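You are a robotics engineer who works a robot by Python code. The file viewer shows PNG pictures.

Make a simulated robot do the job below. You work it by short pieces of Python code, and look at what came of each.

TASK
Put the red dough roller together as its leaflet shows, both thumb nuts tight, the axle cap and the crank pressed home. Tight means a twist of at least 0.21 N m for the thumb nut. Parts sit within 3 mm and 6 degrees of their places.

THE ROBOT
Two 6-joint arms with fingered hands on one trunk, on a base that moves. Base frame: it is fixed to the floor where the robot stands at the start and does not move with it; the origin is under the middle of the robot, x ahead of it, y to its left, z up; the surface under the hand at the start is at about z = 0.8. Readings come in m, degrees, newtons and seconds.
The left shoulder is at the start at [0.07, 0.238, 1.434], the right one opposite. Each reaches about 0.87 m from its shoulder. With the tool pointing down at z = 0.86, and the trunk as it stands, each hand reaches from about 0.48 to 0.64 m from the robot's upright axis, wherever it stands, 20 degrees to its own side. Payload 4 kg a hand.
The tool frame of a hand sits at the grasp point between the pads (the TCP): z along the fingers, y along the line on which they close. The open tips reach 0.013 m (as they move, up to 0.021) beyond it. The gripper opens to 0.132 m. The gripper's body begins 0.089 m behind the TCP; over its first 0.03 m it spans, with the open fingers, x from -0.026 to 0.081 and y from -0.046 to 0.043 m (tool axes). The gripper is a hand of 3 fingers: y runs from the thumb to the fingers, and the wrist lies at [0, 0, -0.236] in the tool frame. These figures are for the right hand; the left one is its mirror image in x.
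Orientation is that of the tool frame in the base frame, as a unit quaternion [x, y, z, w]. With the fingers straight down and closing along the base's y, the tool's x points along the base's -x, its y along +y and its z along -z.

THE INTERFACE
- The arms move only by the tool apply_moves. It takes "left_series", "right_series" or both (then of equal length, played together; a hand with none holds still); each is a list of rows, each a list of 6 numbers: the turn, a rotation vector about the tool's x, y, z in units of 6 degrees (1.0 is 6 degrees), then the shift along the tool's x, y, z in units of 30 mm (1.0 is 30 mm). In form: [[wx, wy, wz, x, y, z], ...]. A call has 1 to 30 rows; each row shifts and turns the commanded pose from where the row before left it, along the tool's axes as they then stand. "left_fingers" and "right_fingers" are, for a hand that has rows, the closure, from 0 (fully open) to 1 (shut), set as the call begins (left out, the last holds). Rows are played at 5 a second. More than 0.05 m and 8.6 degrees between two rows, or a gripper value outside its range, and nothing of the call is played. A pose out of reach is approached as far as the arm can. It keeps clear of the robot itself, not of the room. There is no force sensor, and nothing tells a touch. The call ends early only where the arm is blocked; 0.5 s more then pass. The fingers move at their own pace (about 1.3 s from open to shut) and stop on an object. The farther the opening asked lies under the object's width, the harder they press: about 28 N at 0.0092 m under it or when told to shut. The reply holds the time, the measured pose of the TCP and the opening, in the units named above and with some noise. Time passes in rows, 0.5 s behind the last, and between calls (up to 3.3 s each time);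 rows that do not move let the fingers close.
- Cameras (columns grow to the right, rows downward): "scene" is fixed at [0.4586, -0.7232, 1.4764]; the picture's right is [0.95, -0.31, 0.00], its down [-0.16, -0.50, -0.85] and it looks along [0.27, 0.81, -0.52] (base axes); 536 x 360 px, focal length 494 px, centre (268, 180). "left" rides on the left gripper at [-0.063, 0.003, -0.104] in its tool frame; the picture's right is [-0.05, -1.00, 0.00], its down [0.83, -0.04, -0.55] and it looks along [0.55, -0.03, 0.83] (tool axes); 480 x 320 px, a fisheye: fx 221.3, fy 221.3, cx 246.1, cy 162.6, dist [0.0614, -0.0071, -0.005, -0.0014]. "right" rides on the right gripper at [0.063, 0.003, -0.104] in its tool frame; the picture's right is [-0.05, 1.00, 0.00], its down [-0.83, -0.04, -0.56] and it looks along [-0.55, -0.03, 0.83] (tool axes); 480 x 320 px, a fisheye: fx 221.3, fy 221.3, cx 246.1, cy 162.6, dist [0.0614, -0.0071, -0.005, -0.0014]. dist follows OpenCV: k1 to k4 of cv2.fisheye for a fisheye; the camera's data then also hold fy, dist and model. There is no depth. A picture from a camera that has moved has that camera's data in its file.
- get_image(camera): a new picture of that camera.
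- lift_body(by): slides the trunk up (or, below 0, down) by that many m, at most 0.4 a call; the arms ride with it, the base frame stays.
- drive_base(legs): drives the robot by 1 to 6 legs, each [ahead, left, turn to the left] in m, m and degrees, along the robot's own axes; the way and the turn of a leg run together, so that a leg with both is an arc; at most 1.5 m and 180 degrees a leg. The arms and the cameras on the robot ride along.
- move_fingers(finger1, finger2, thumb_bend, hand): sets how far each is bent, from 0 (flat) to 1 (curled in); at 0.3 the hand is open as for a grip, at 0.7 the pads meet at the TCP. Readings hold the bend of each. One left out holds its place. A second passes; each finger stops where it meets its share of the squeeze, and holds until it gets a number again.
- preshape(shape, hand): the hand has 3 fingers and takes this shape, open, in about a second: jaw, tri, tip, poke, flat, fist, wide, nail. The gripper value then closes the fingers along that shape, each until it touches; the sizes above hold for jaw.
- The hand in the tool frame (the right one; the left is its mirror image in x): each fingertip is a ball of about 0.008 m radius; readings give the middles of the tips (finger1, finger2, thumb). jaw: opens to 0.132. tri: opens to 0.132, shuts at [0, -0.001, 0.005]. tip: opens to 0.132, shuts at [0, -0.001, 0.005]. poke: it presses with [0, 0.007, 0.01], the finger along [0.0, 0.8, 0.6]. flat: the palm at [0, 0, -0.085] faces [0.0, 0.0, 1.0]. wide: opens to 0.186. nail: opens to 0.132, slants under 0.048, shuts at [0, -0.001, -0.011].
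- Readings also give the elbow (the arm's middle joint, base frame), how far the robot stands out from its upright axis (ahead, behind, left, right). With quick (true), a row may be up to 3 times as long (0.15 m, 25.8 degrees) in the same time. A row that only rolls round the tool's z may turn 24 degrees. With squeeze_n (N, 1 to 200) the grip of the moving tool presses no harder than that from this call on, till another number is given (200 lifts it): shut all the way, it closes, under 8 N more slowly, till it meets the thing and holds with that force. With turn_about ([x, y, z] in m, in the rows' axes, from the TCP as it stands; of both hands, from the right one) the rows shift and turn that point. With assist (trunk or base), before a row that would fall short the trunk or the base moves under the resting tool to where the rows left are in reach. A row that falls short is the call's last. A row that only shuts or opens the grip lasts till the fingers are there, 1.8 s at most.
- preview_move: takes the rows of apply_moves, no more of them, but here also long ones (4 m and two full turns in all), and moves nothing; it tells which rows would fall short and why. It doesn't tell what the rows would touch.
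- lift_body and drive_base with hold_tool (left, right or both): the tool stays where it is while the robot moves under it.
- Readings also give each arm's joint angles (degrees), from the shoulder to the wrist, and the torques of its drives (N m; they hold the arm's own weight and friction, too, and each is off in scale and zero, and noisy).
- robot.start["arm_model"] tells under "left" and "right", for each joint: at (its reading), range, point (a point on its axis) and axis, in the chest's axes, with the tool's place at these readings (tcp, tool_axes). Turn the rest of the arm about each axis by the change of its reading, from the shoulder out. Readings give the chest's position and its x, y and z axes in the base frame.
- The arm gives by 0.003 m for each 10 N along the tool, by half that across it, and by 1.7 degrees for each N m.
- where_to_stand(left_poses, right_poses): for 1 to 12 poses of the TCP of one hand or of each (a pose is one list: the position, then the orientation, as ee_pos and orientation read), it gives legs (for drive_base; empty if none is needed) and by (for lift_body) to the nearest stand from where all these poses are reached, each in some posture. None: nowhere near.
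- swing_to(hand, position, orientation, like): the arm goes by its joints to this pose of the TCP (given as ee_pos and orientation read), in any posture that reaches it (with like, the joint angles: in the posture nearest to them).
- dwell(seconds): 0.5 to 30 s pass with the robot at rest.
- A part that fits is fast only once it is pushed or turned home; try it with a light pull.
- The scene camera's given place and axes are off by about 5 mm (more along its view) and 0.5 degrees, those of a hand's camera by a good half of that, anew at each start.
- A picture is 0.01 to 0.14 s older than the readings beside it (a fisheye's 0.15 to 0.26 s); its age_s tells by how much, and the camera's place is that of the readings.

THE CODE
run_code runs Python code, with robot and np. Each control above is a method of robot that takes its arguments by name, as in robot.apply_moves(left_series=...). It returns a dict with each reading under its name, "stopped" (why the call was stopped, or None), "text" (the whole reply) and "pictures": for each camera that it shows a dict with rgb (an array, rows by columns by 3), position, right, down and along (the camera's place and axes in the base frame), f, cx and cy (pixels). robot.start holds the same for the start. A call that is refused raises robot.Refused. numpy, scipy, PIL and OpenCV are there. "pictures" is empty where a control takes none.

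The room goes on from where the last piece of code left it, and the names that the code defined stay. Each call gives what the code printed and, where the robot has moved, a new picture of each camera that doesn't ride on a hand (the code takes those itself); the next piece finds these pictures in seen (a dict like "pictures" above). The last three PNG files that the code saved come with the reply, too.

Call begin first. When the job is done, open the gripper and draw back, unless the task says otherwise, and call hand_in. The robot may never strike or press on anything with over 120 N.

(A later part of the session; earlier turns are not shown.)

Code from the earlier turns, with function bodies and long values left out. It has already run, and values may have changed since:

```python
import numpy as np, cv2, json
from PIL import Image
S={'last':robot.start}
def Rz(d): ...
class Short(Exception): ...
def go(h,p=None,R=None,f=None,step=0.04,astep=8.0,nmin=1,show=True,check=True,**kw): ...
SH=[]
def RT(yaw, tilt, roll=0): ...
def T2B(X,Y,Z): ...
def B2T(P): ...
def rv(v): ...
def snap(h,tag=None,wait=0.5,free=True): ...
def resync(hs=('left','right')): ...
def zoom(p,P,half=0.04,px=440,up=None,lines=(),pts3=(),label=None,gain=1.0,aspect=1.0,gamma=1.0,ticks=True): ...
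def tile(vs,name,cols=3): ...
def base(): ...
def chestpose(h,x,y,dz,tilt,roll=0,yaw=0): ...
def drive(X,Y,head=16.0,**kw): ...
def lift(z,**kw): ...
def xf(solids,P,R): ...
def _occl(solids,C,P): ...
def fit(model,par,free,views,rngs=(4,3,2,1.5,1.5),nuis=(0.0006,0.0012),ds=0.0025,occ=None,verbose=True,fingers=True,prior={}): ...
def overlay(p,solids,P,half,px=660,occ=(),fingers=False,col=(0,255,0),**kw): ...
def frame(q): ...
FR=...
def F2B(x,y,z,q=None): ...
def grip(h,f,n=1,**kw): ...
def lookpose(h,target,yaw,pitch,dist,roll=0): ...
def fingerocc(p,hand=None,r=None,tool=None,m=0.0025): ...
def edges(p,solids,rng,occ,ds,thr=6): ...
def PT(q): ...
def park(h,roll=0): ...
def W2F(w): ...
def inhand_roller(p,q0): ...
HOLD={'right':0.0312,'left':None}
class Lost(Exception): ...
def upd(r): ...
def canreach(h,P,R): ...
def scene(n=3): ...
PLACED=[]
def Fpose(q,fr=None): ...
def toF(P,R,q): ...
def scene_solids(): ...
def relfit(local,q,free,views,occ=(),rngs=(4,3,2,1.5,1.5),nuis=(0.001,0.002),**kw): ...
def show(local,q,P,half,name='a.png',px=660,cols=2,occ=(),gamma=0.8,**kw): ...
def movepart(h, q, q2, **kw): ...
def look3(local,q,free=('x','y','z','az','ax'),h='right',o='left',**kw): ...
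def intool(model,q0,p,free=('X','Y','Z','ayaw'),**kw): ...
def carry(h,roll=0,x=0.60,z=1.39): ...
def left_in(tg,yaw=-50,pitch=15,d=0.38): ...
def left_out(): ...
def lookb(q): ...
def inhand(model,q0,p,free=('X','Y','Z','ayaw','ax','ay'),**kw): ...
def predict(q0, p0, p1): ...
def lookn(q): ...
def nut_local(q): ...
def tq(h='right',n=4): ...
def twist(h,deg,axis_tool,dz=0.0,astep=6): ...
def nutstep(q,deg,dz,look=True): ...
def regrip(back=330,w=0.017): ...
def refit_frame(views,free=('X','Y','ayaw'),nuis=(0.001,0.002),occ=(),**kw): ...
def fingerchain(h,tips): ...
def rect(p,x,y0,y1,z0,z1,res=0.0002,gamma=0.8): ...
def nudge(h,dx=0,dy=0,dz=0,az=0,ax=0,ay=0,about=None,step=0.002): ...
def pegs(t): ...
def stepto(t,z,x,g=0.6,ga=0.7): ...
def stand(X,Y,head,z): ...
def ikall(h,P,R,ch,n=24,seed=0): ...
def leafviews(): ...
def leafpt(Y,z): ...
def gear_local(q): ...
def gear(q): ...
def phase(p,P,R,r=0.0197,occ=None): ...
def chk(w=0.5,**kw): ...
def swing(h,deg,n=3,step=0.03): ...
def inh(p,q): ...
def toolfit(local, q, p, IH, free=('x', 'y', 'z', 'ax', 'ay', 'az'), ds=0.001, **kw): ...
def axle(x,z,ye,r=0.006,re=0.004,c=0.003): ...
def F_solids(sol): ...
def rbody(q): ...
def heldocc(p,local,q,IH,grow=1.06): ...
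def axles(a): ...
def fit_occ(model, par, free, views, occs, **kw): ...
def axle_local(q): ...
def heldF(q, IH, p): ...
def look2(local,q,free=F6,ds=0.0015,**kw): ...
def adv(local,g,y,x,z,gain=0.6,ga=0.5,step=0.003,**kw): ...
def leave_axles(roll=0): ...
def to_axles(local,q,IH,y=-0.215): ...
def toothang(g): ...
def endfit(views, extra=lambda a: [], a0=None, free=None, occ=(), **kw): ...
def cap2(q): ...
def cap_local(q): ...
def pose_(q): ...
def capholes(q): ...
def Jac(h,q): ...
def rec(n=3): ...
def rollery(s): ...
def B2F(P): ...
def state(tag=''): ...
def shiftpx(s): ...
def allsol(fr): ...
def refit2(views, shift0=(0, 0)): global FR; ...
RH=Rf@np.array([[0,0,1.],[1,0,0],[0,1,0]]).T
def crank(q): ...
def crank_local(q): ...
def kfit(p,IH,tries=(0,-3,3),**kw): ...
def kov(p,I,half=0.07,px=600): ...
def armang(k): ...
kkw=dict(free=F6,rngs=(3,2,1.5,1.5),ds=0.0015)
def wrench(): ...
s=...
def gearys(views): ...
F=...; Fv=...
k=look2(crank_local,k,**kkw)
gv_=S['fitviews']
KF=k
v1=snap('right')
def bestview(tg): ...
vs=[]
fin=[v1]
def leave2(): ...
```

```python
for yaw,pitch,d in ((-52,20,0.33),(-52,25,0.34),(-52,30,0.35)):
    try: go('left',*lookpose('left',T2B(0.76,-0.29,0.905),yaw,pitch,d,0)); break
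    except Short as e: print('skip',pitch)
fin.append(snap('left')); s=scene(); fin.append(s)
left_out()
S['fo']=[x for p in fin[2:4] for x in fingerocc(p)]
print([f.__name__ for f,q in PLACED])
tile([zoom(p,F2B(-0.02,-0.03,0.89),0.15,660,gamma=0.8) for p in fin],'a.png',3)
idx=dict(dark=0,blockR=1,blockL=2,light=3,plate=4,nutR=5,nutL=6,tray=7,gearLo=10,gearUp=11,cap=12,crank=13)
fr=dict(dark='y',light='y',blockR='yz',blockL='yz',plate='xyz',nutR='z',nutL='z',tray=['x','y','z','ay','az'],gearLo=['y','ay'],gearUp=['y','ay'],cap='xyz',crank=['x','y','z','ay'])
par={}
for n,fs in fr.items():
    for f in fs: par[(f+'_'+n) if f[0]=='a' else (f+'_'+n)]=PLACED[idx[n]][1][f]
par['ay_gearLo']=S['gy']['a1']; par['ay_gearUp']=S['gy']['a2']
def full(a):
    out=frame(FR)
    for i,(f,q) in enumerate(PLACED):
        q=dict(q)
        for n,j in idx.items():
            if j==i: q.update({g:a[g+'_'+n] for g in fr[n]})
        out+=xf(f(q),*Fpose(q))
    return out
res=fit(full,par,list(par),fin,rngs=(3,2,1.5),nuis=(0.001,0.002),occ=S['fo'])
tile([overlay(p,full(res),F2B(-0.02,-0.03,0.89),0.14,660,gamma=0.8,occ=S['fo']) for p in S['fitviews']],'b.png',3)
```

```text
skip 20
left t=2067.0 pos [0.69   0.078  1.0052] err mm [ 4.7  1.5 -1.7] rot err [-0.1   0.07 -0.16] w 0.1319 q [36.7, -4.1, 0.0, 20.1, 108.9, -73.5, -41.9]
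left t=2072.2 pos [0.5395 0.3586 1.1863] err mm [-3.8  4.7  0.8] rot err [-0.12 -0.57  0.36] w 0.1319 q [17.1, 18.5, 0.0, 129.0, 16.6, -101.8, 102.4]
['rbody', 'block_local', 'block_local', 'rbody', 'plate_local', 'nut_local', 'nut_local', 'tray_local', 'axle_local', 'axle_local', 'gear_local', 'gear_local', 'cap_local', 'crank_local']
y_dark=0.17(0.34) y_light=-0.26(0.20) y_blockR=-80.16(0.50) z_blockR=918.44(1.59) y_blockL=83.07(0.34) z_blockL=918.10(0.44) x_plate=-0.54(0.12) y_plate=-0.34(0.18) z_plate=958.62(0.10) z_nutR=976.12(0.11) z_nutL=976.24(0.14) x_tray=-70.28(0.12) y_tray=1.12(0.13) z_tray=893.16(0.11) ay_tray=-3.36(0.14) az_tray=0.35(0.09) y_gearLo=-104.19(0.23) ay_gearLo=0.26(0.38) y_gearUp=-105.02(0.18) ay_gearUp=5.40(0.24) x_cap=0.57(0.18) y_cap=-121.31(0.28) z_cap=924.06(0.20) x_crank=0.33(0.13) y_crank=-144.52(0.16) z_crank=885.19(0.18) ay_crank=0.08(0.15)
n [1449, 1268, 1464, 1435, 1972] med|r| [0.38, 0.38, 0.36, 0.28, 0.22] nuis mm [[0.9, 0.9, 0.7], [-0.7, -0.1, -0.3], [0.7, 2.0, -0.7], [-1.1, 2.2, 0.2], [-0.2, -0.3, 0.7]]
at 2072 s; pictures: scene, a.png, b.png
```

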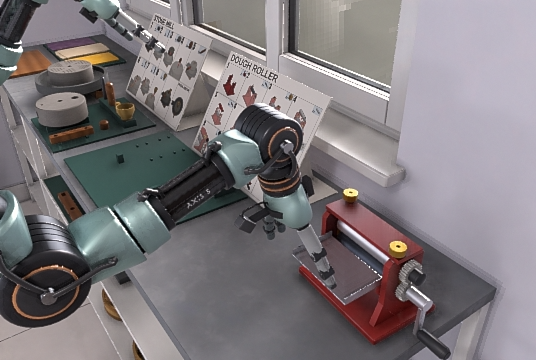

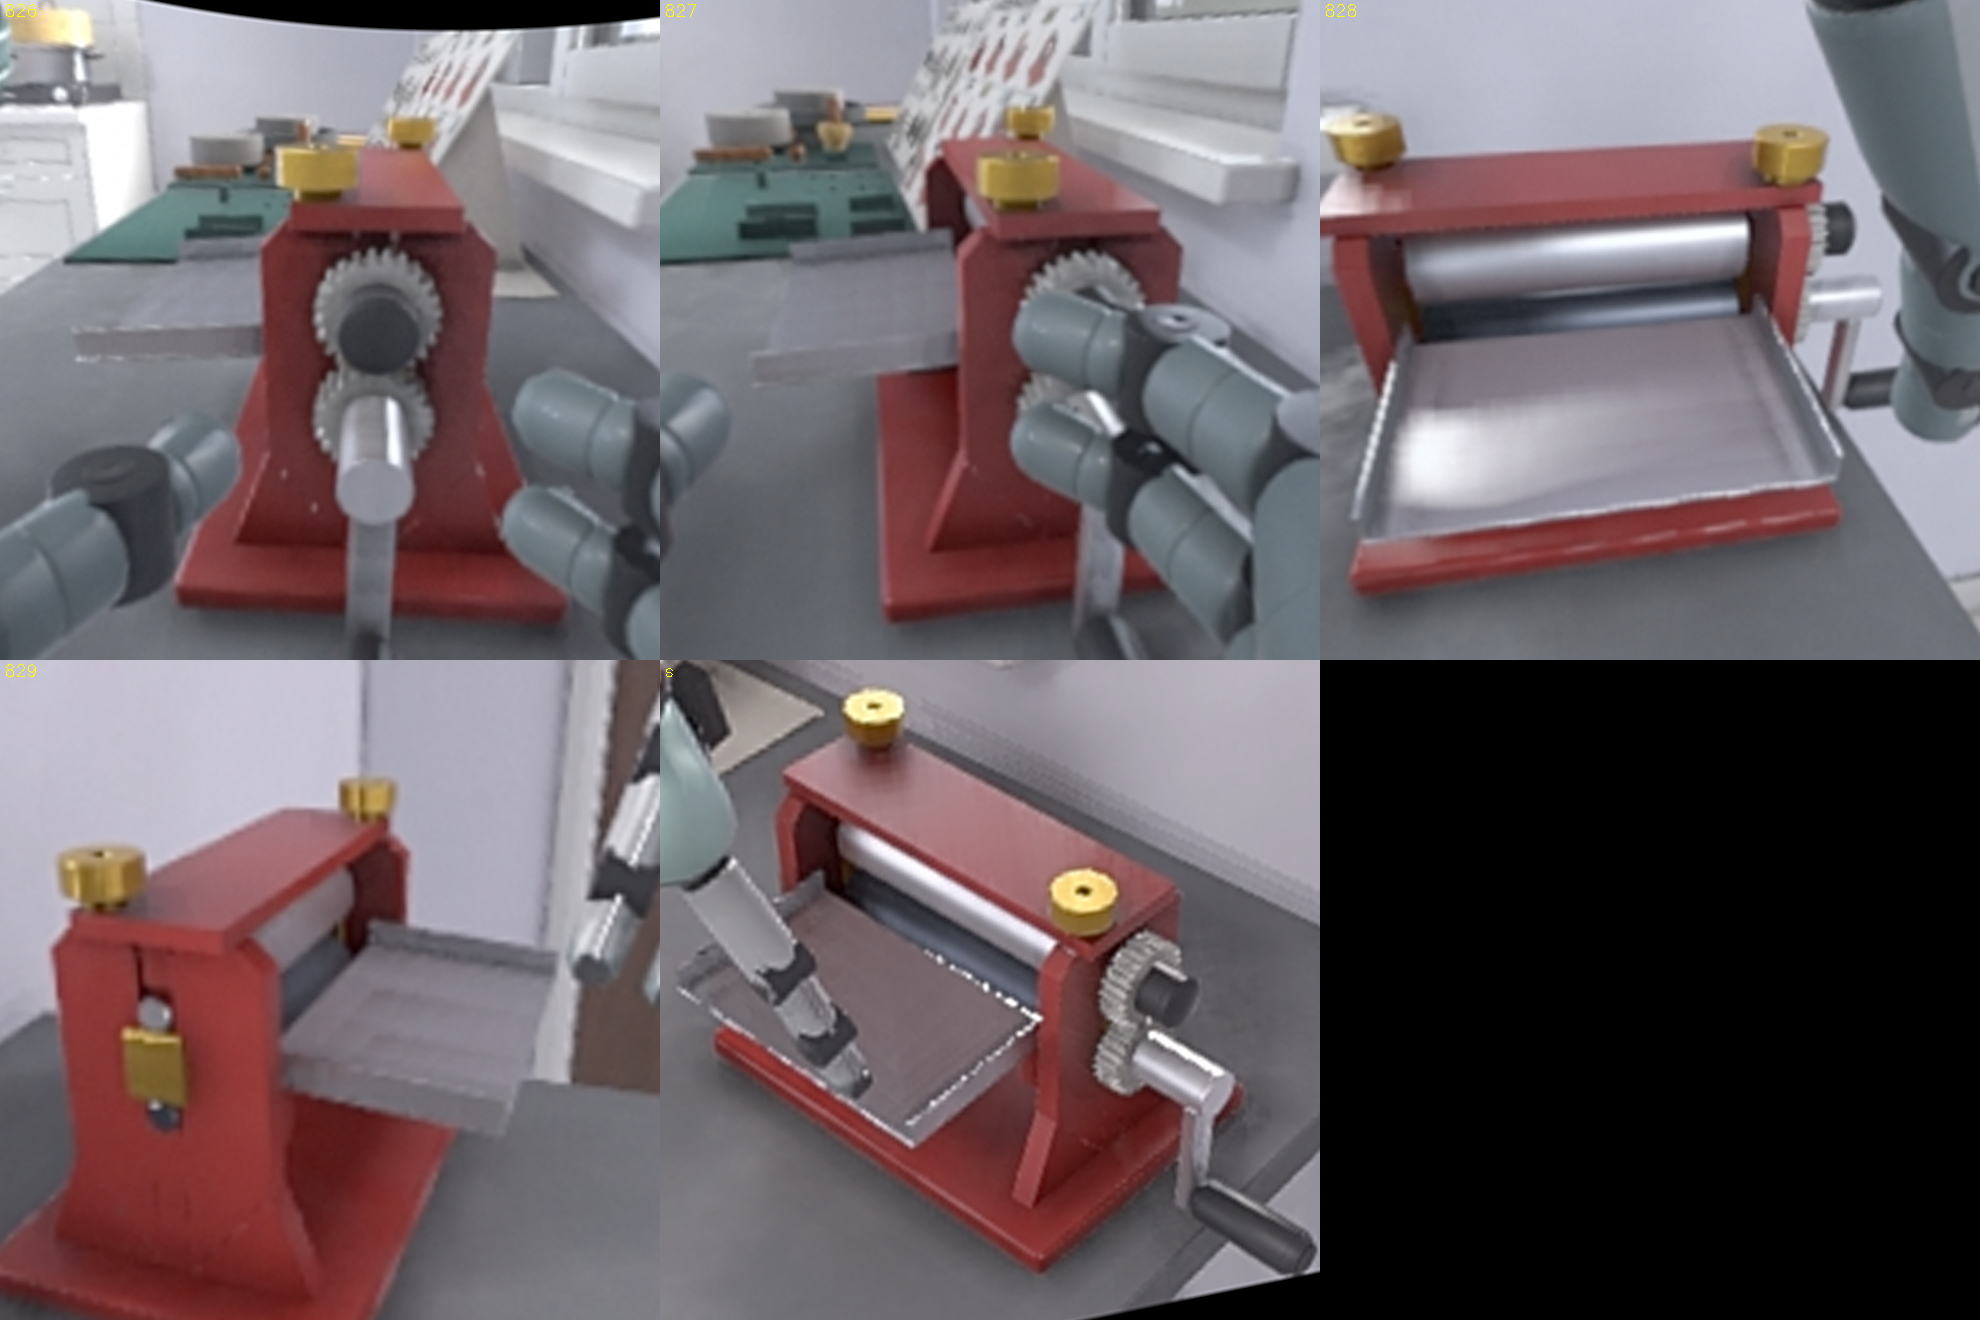

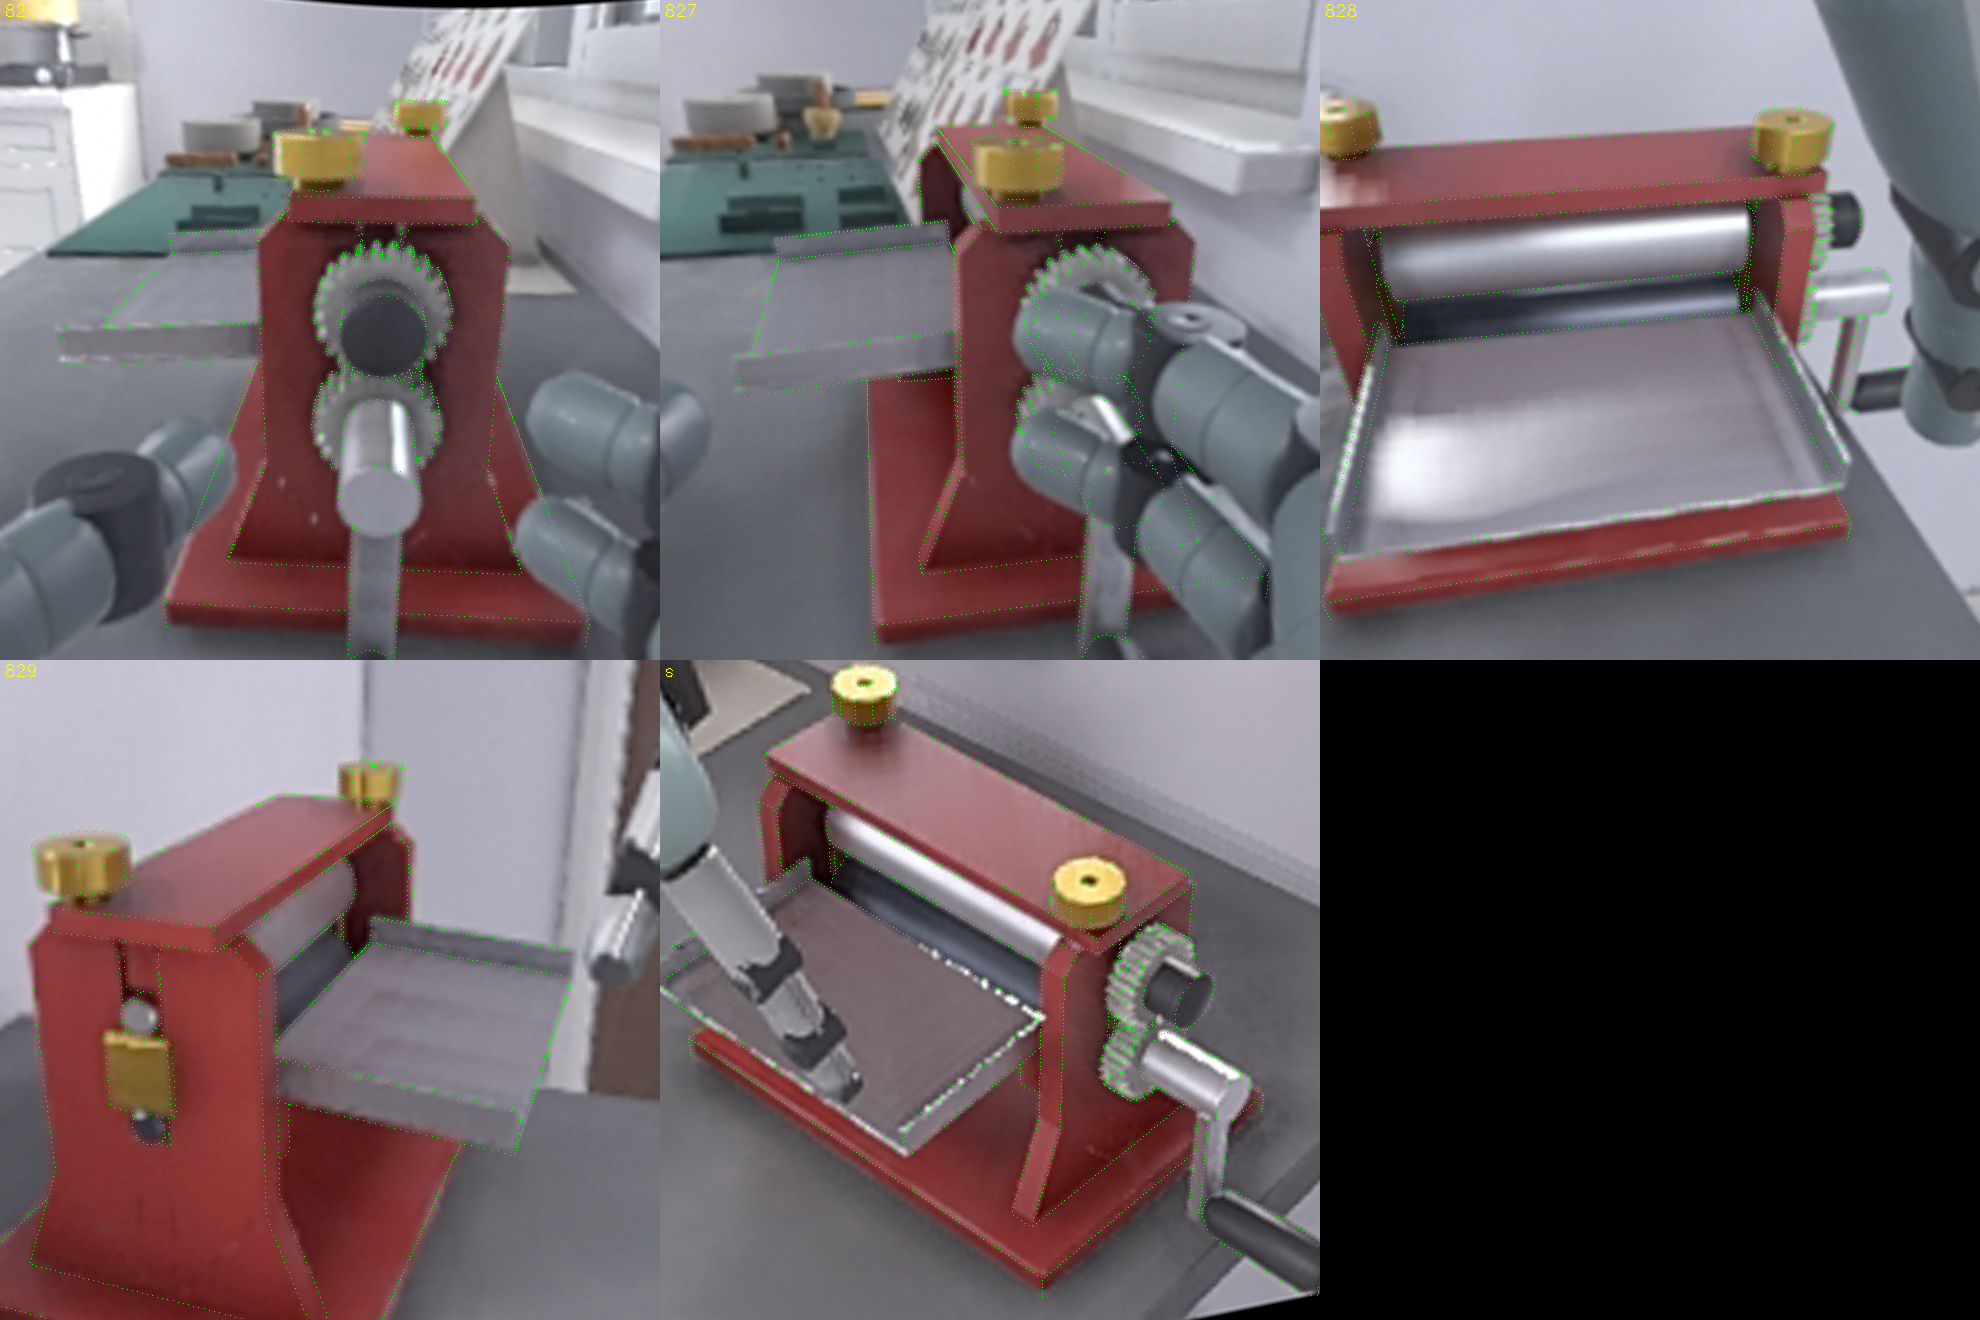

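```python
go('right',F2B(-0.19,0,1.0),RT(14,15,0),show=False); park('right',0)
drive(-0.15,-0.09,16)
upd(robot.dwell(seconds=5)); s=scene(); S['fo']=[]
q=relfit_=fit(lambda a:full(dict(res,**a)),{k_:res[k_] for k_ in('z_tray','ay_tray','y_cap','y_crank')},['z_tray','ay_tray','y_cap','y_crank'],[s],rngs=(2,1.5),nuis=(0.001,0.002))
r=S['last']; print(r['left_gripper_width'],r['right_gripper_width'],B2T(r['left_ee_pos']),B2T(r['right_ee_pos']))
a0=robot.start['pictures']['scene']['rgb']; a1=s['rgb']
Image.fromarray(np.vstack([cv2.resize(x,None,fx=2.4,fy=2.4,interpolation=cv2.INTER_CUBIC) for x in (a0,a1)])).save('a.png')
```

```text
right t=2074.6 pos [ 0.6989 -0.1812  1.1847] err mm [-0.8  1.6 -1.2] rot err [-0.09  0.1  -0.08] w 0.1316 q [18.8, 15.2, 0.0, 127.1, 14.7, -102.7, -81.0]
[]
base T [-0.1515 -0.0862  0.    ] 15.7 stands [0.586, 0.267, 0.401, 0.382] t 2076.9
z_tray=893.25(0.18) ay_tray=-3.58(0.26) y_cap=-120.56(0.37) y_crank=-144.45(0.21)
n [2030] med|r| [0.22] nuis mm [[-0.3, -0.3, 0.8]]
0.1319 0.1316 [0.4005 0.2058 1.1853] [ 0.4149 -0.3551  1.1835]
at 2082 s; pictures: scene, a.png
```

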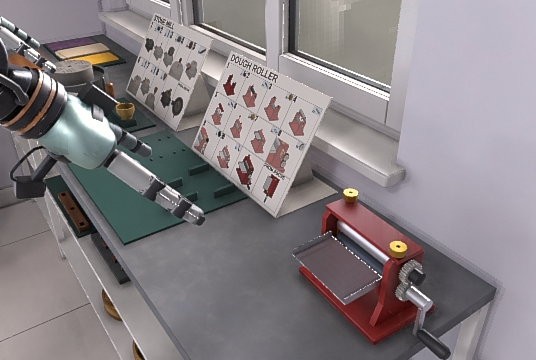

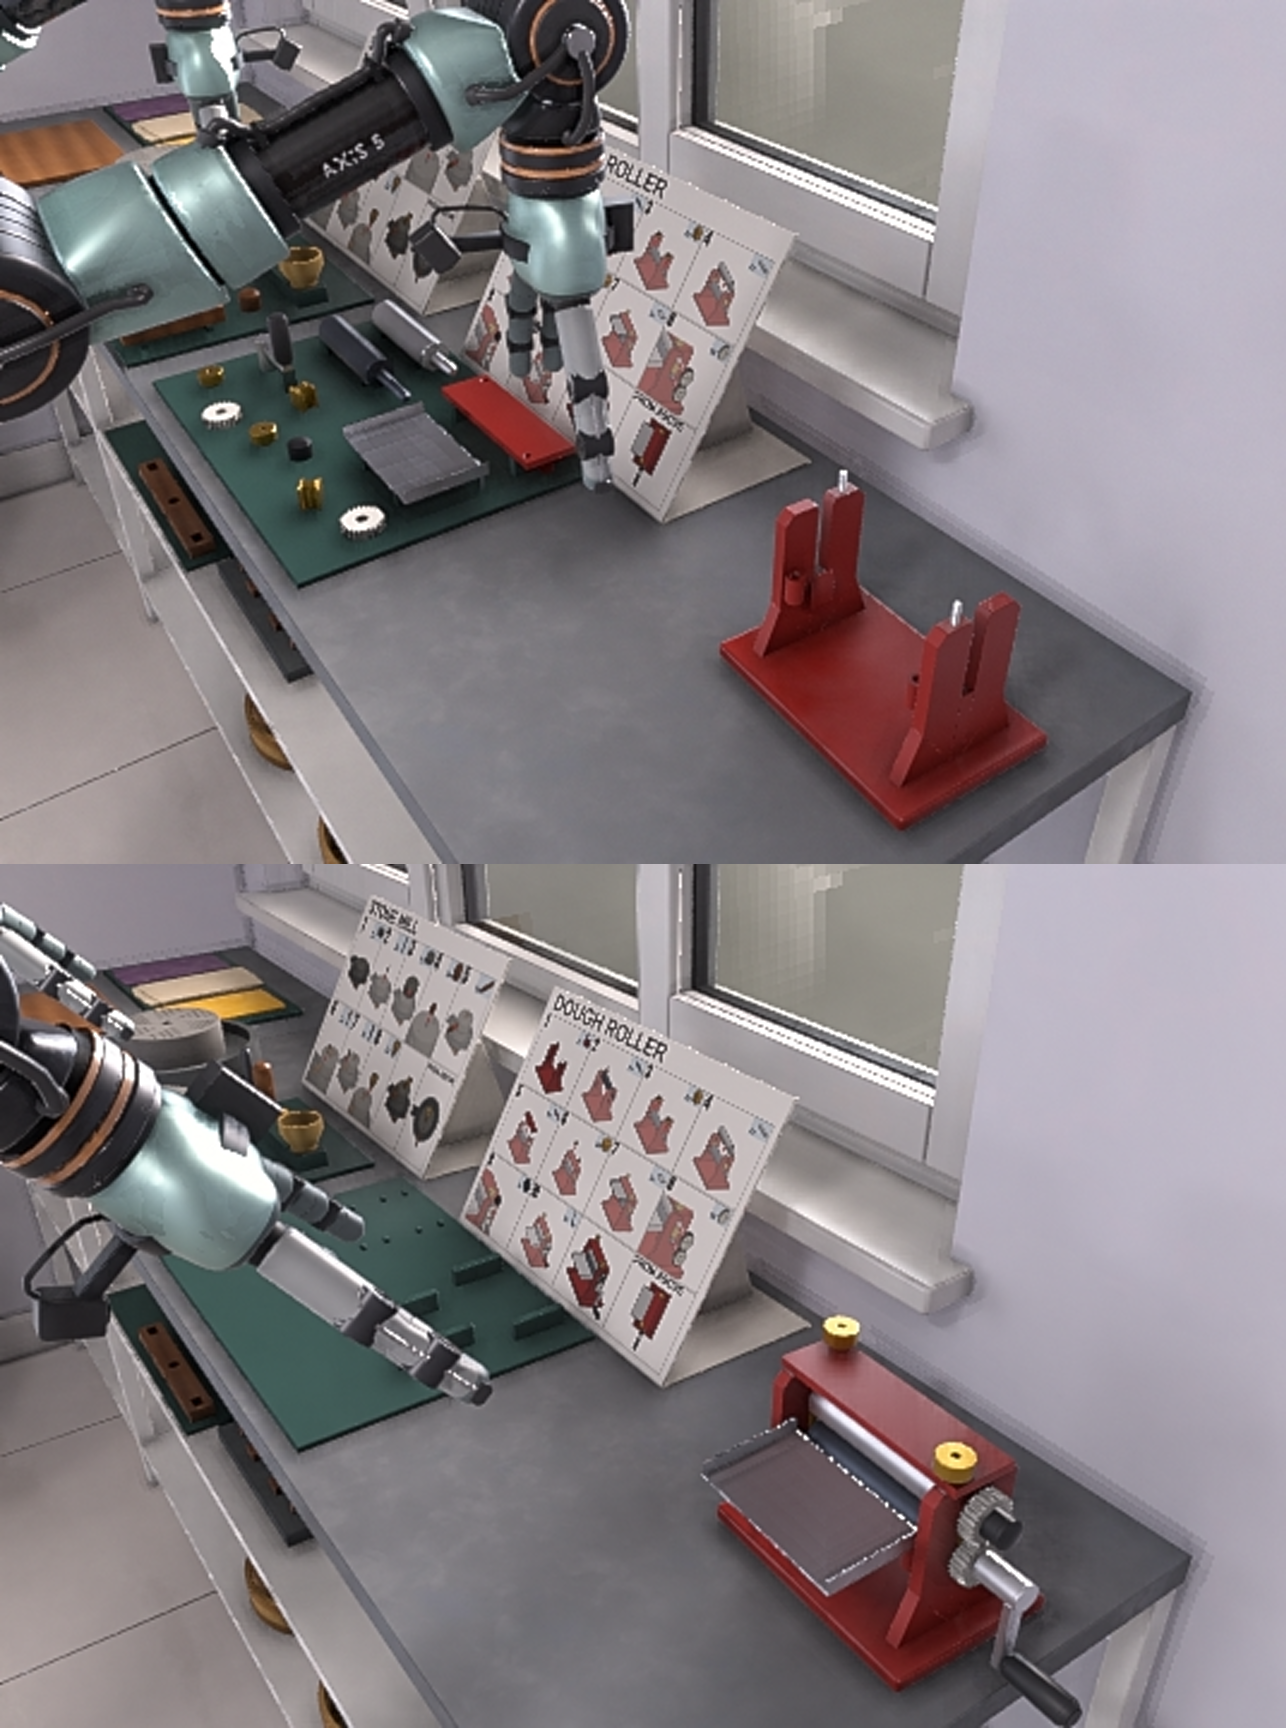

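Request:
hand_in()

```text
Handed in.
```

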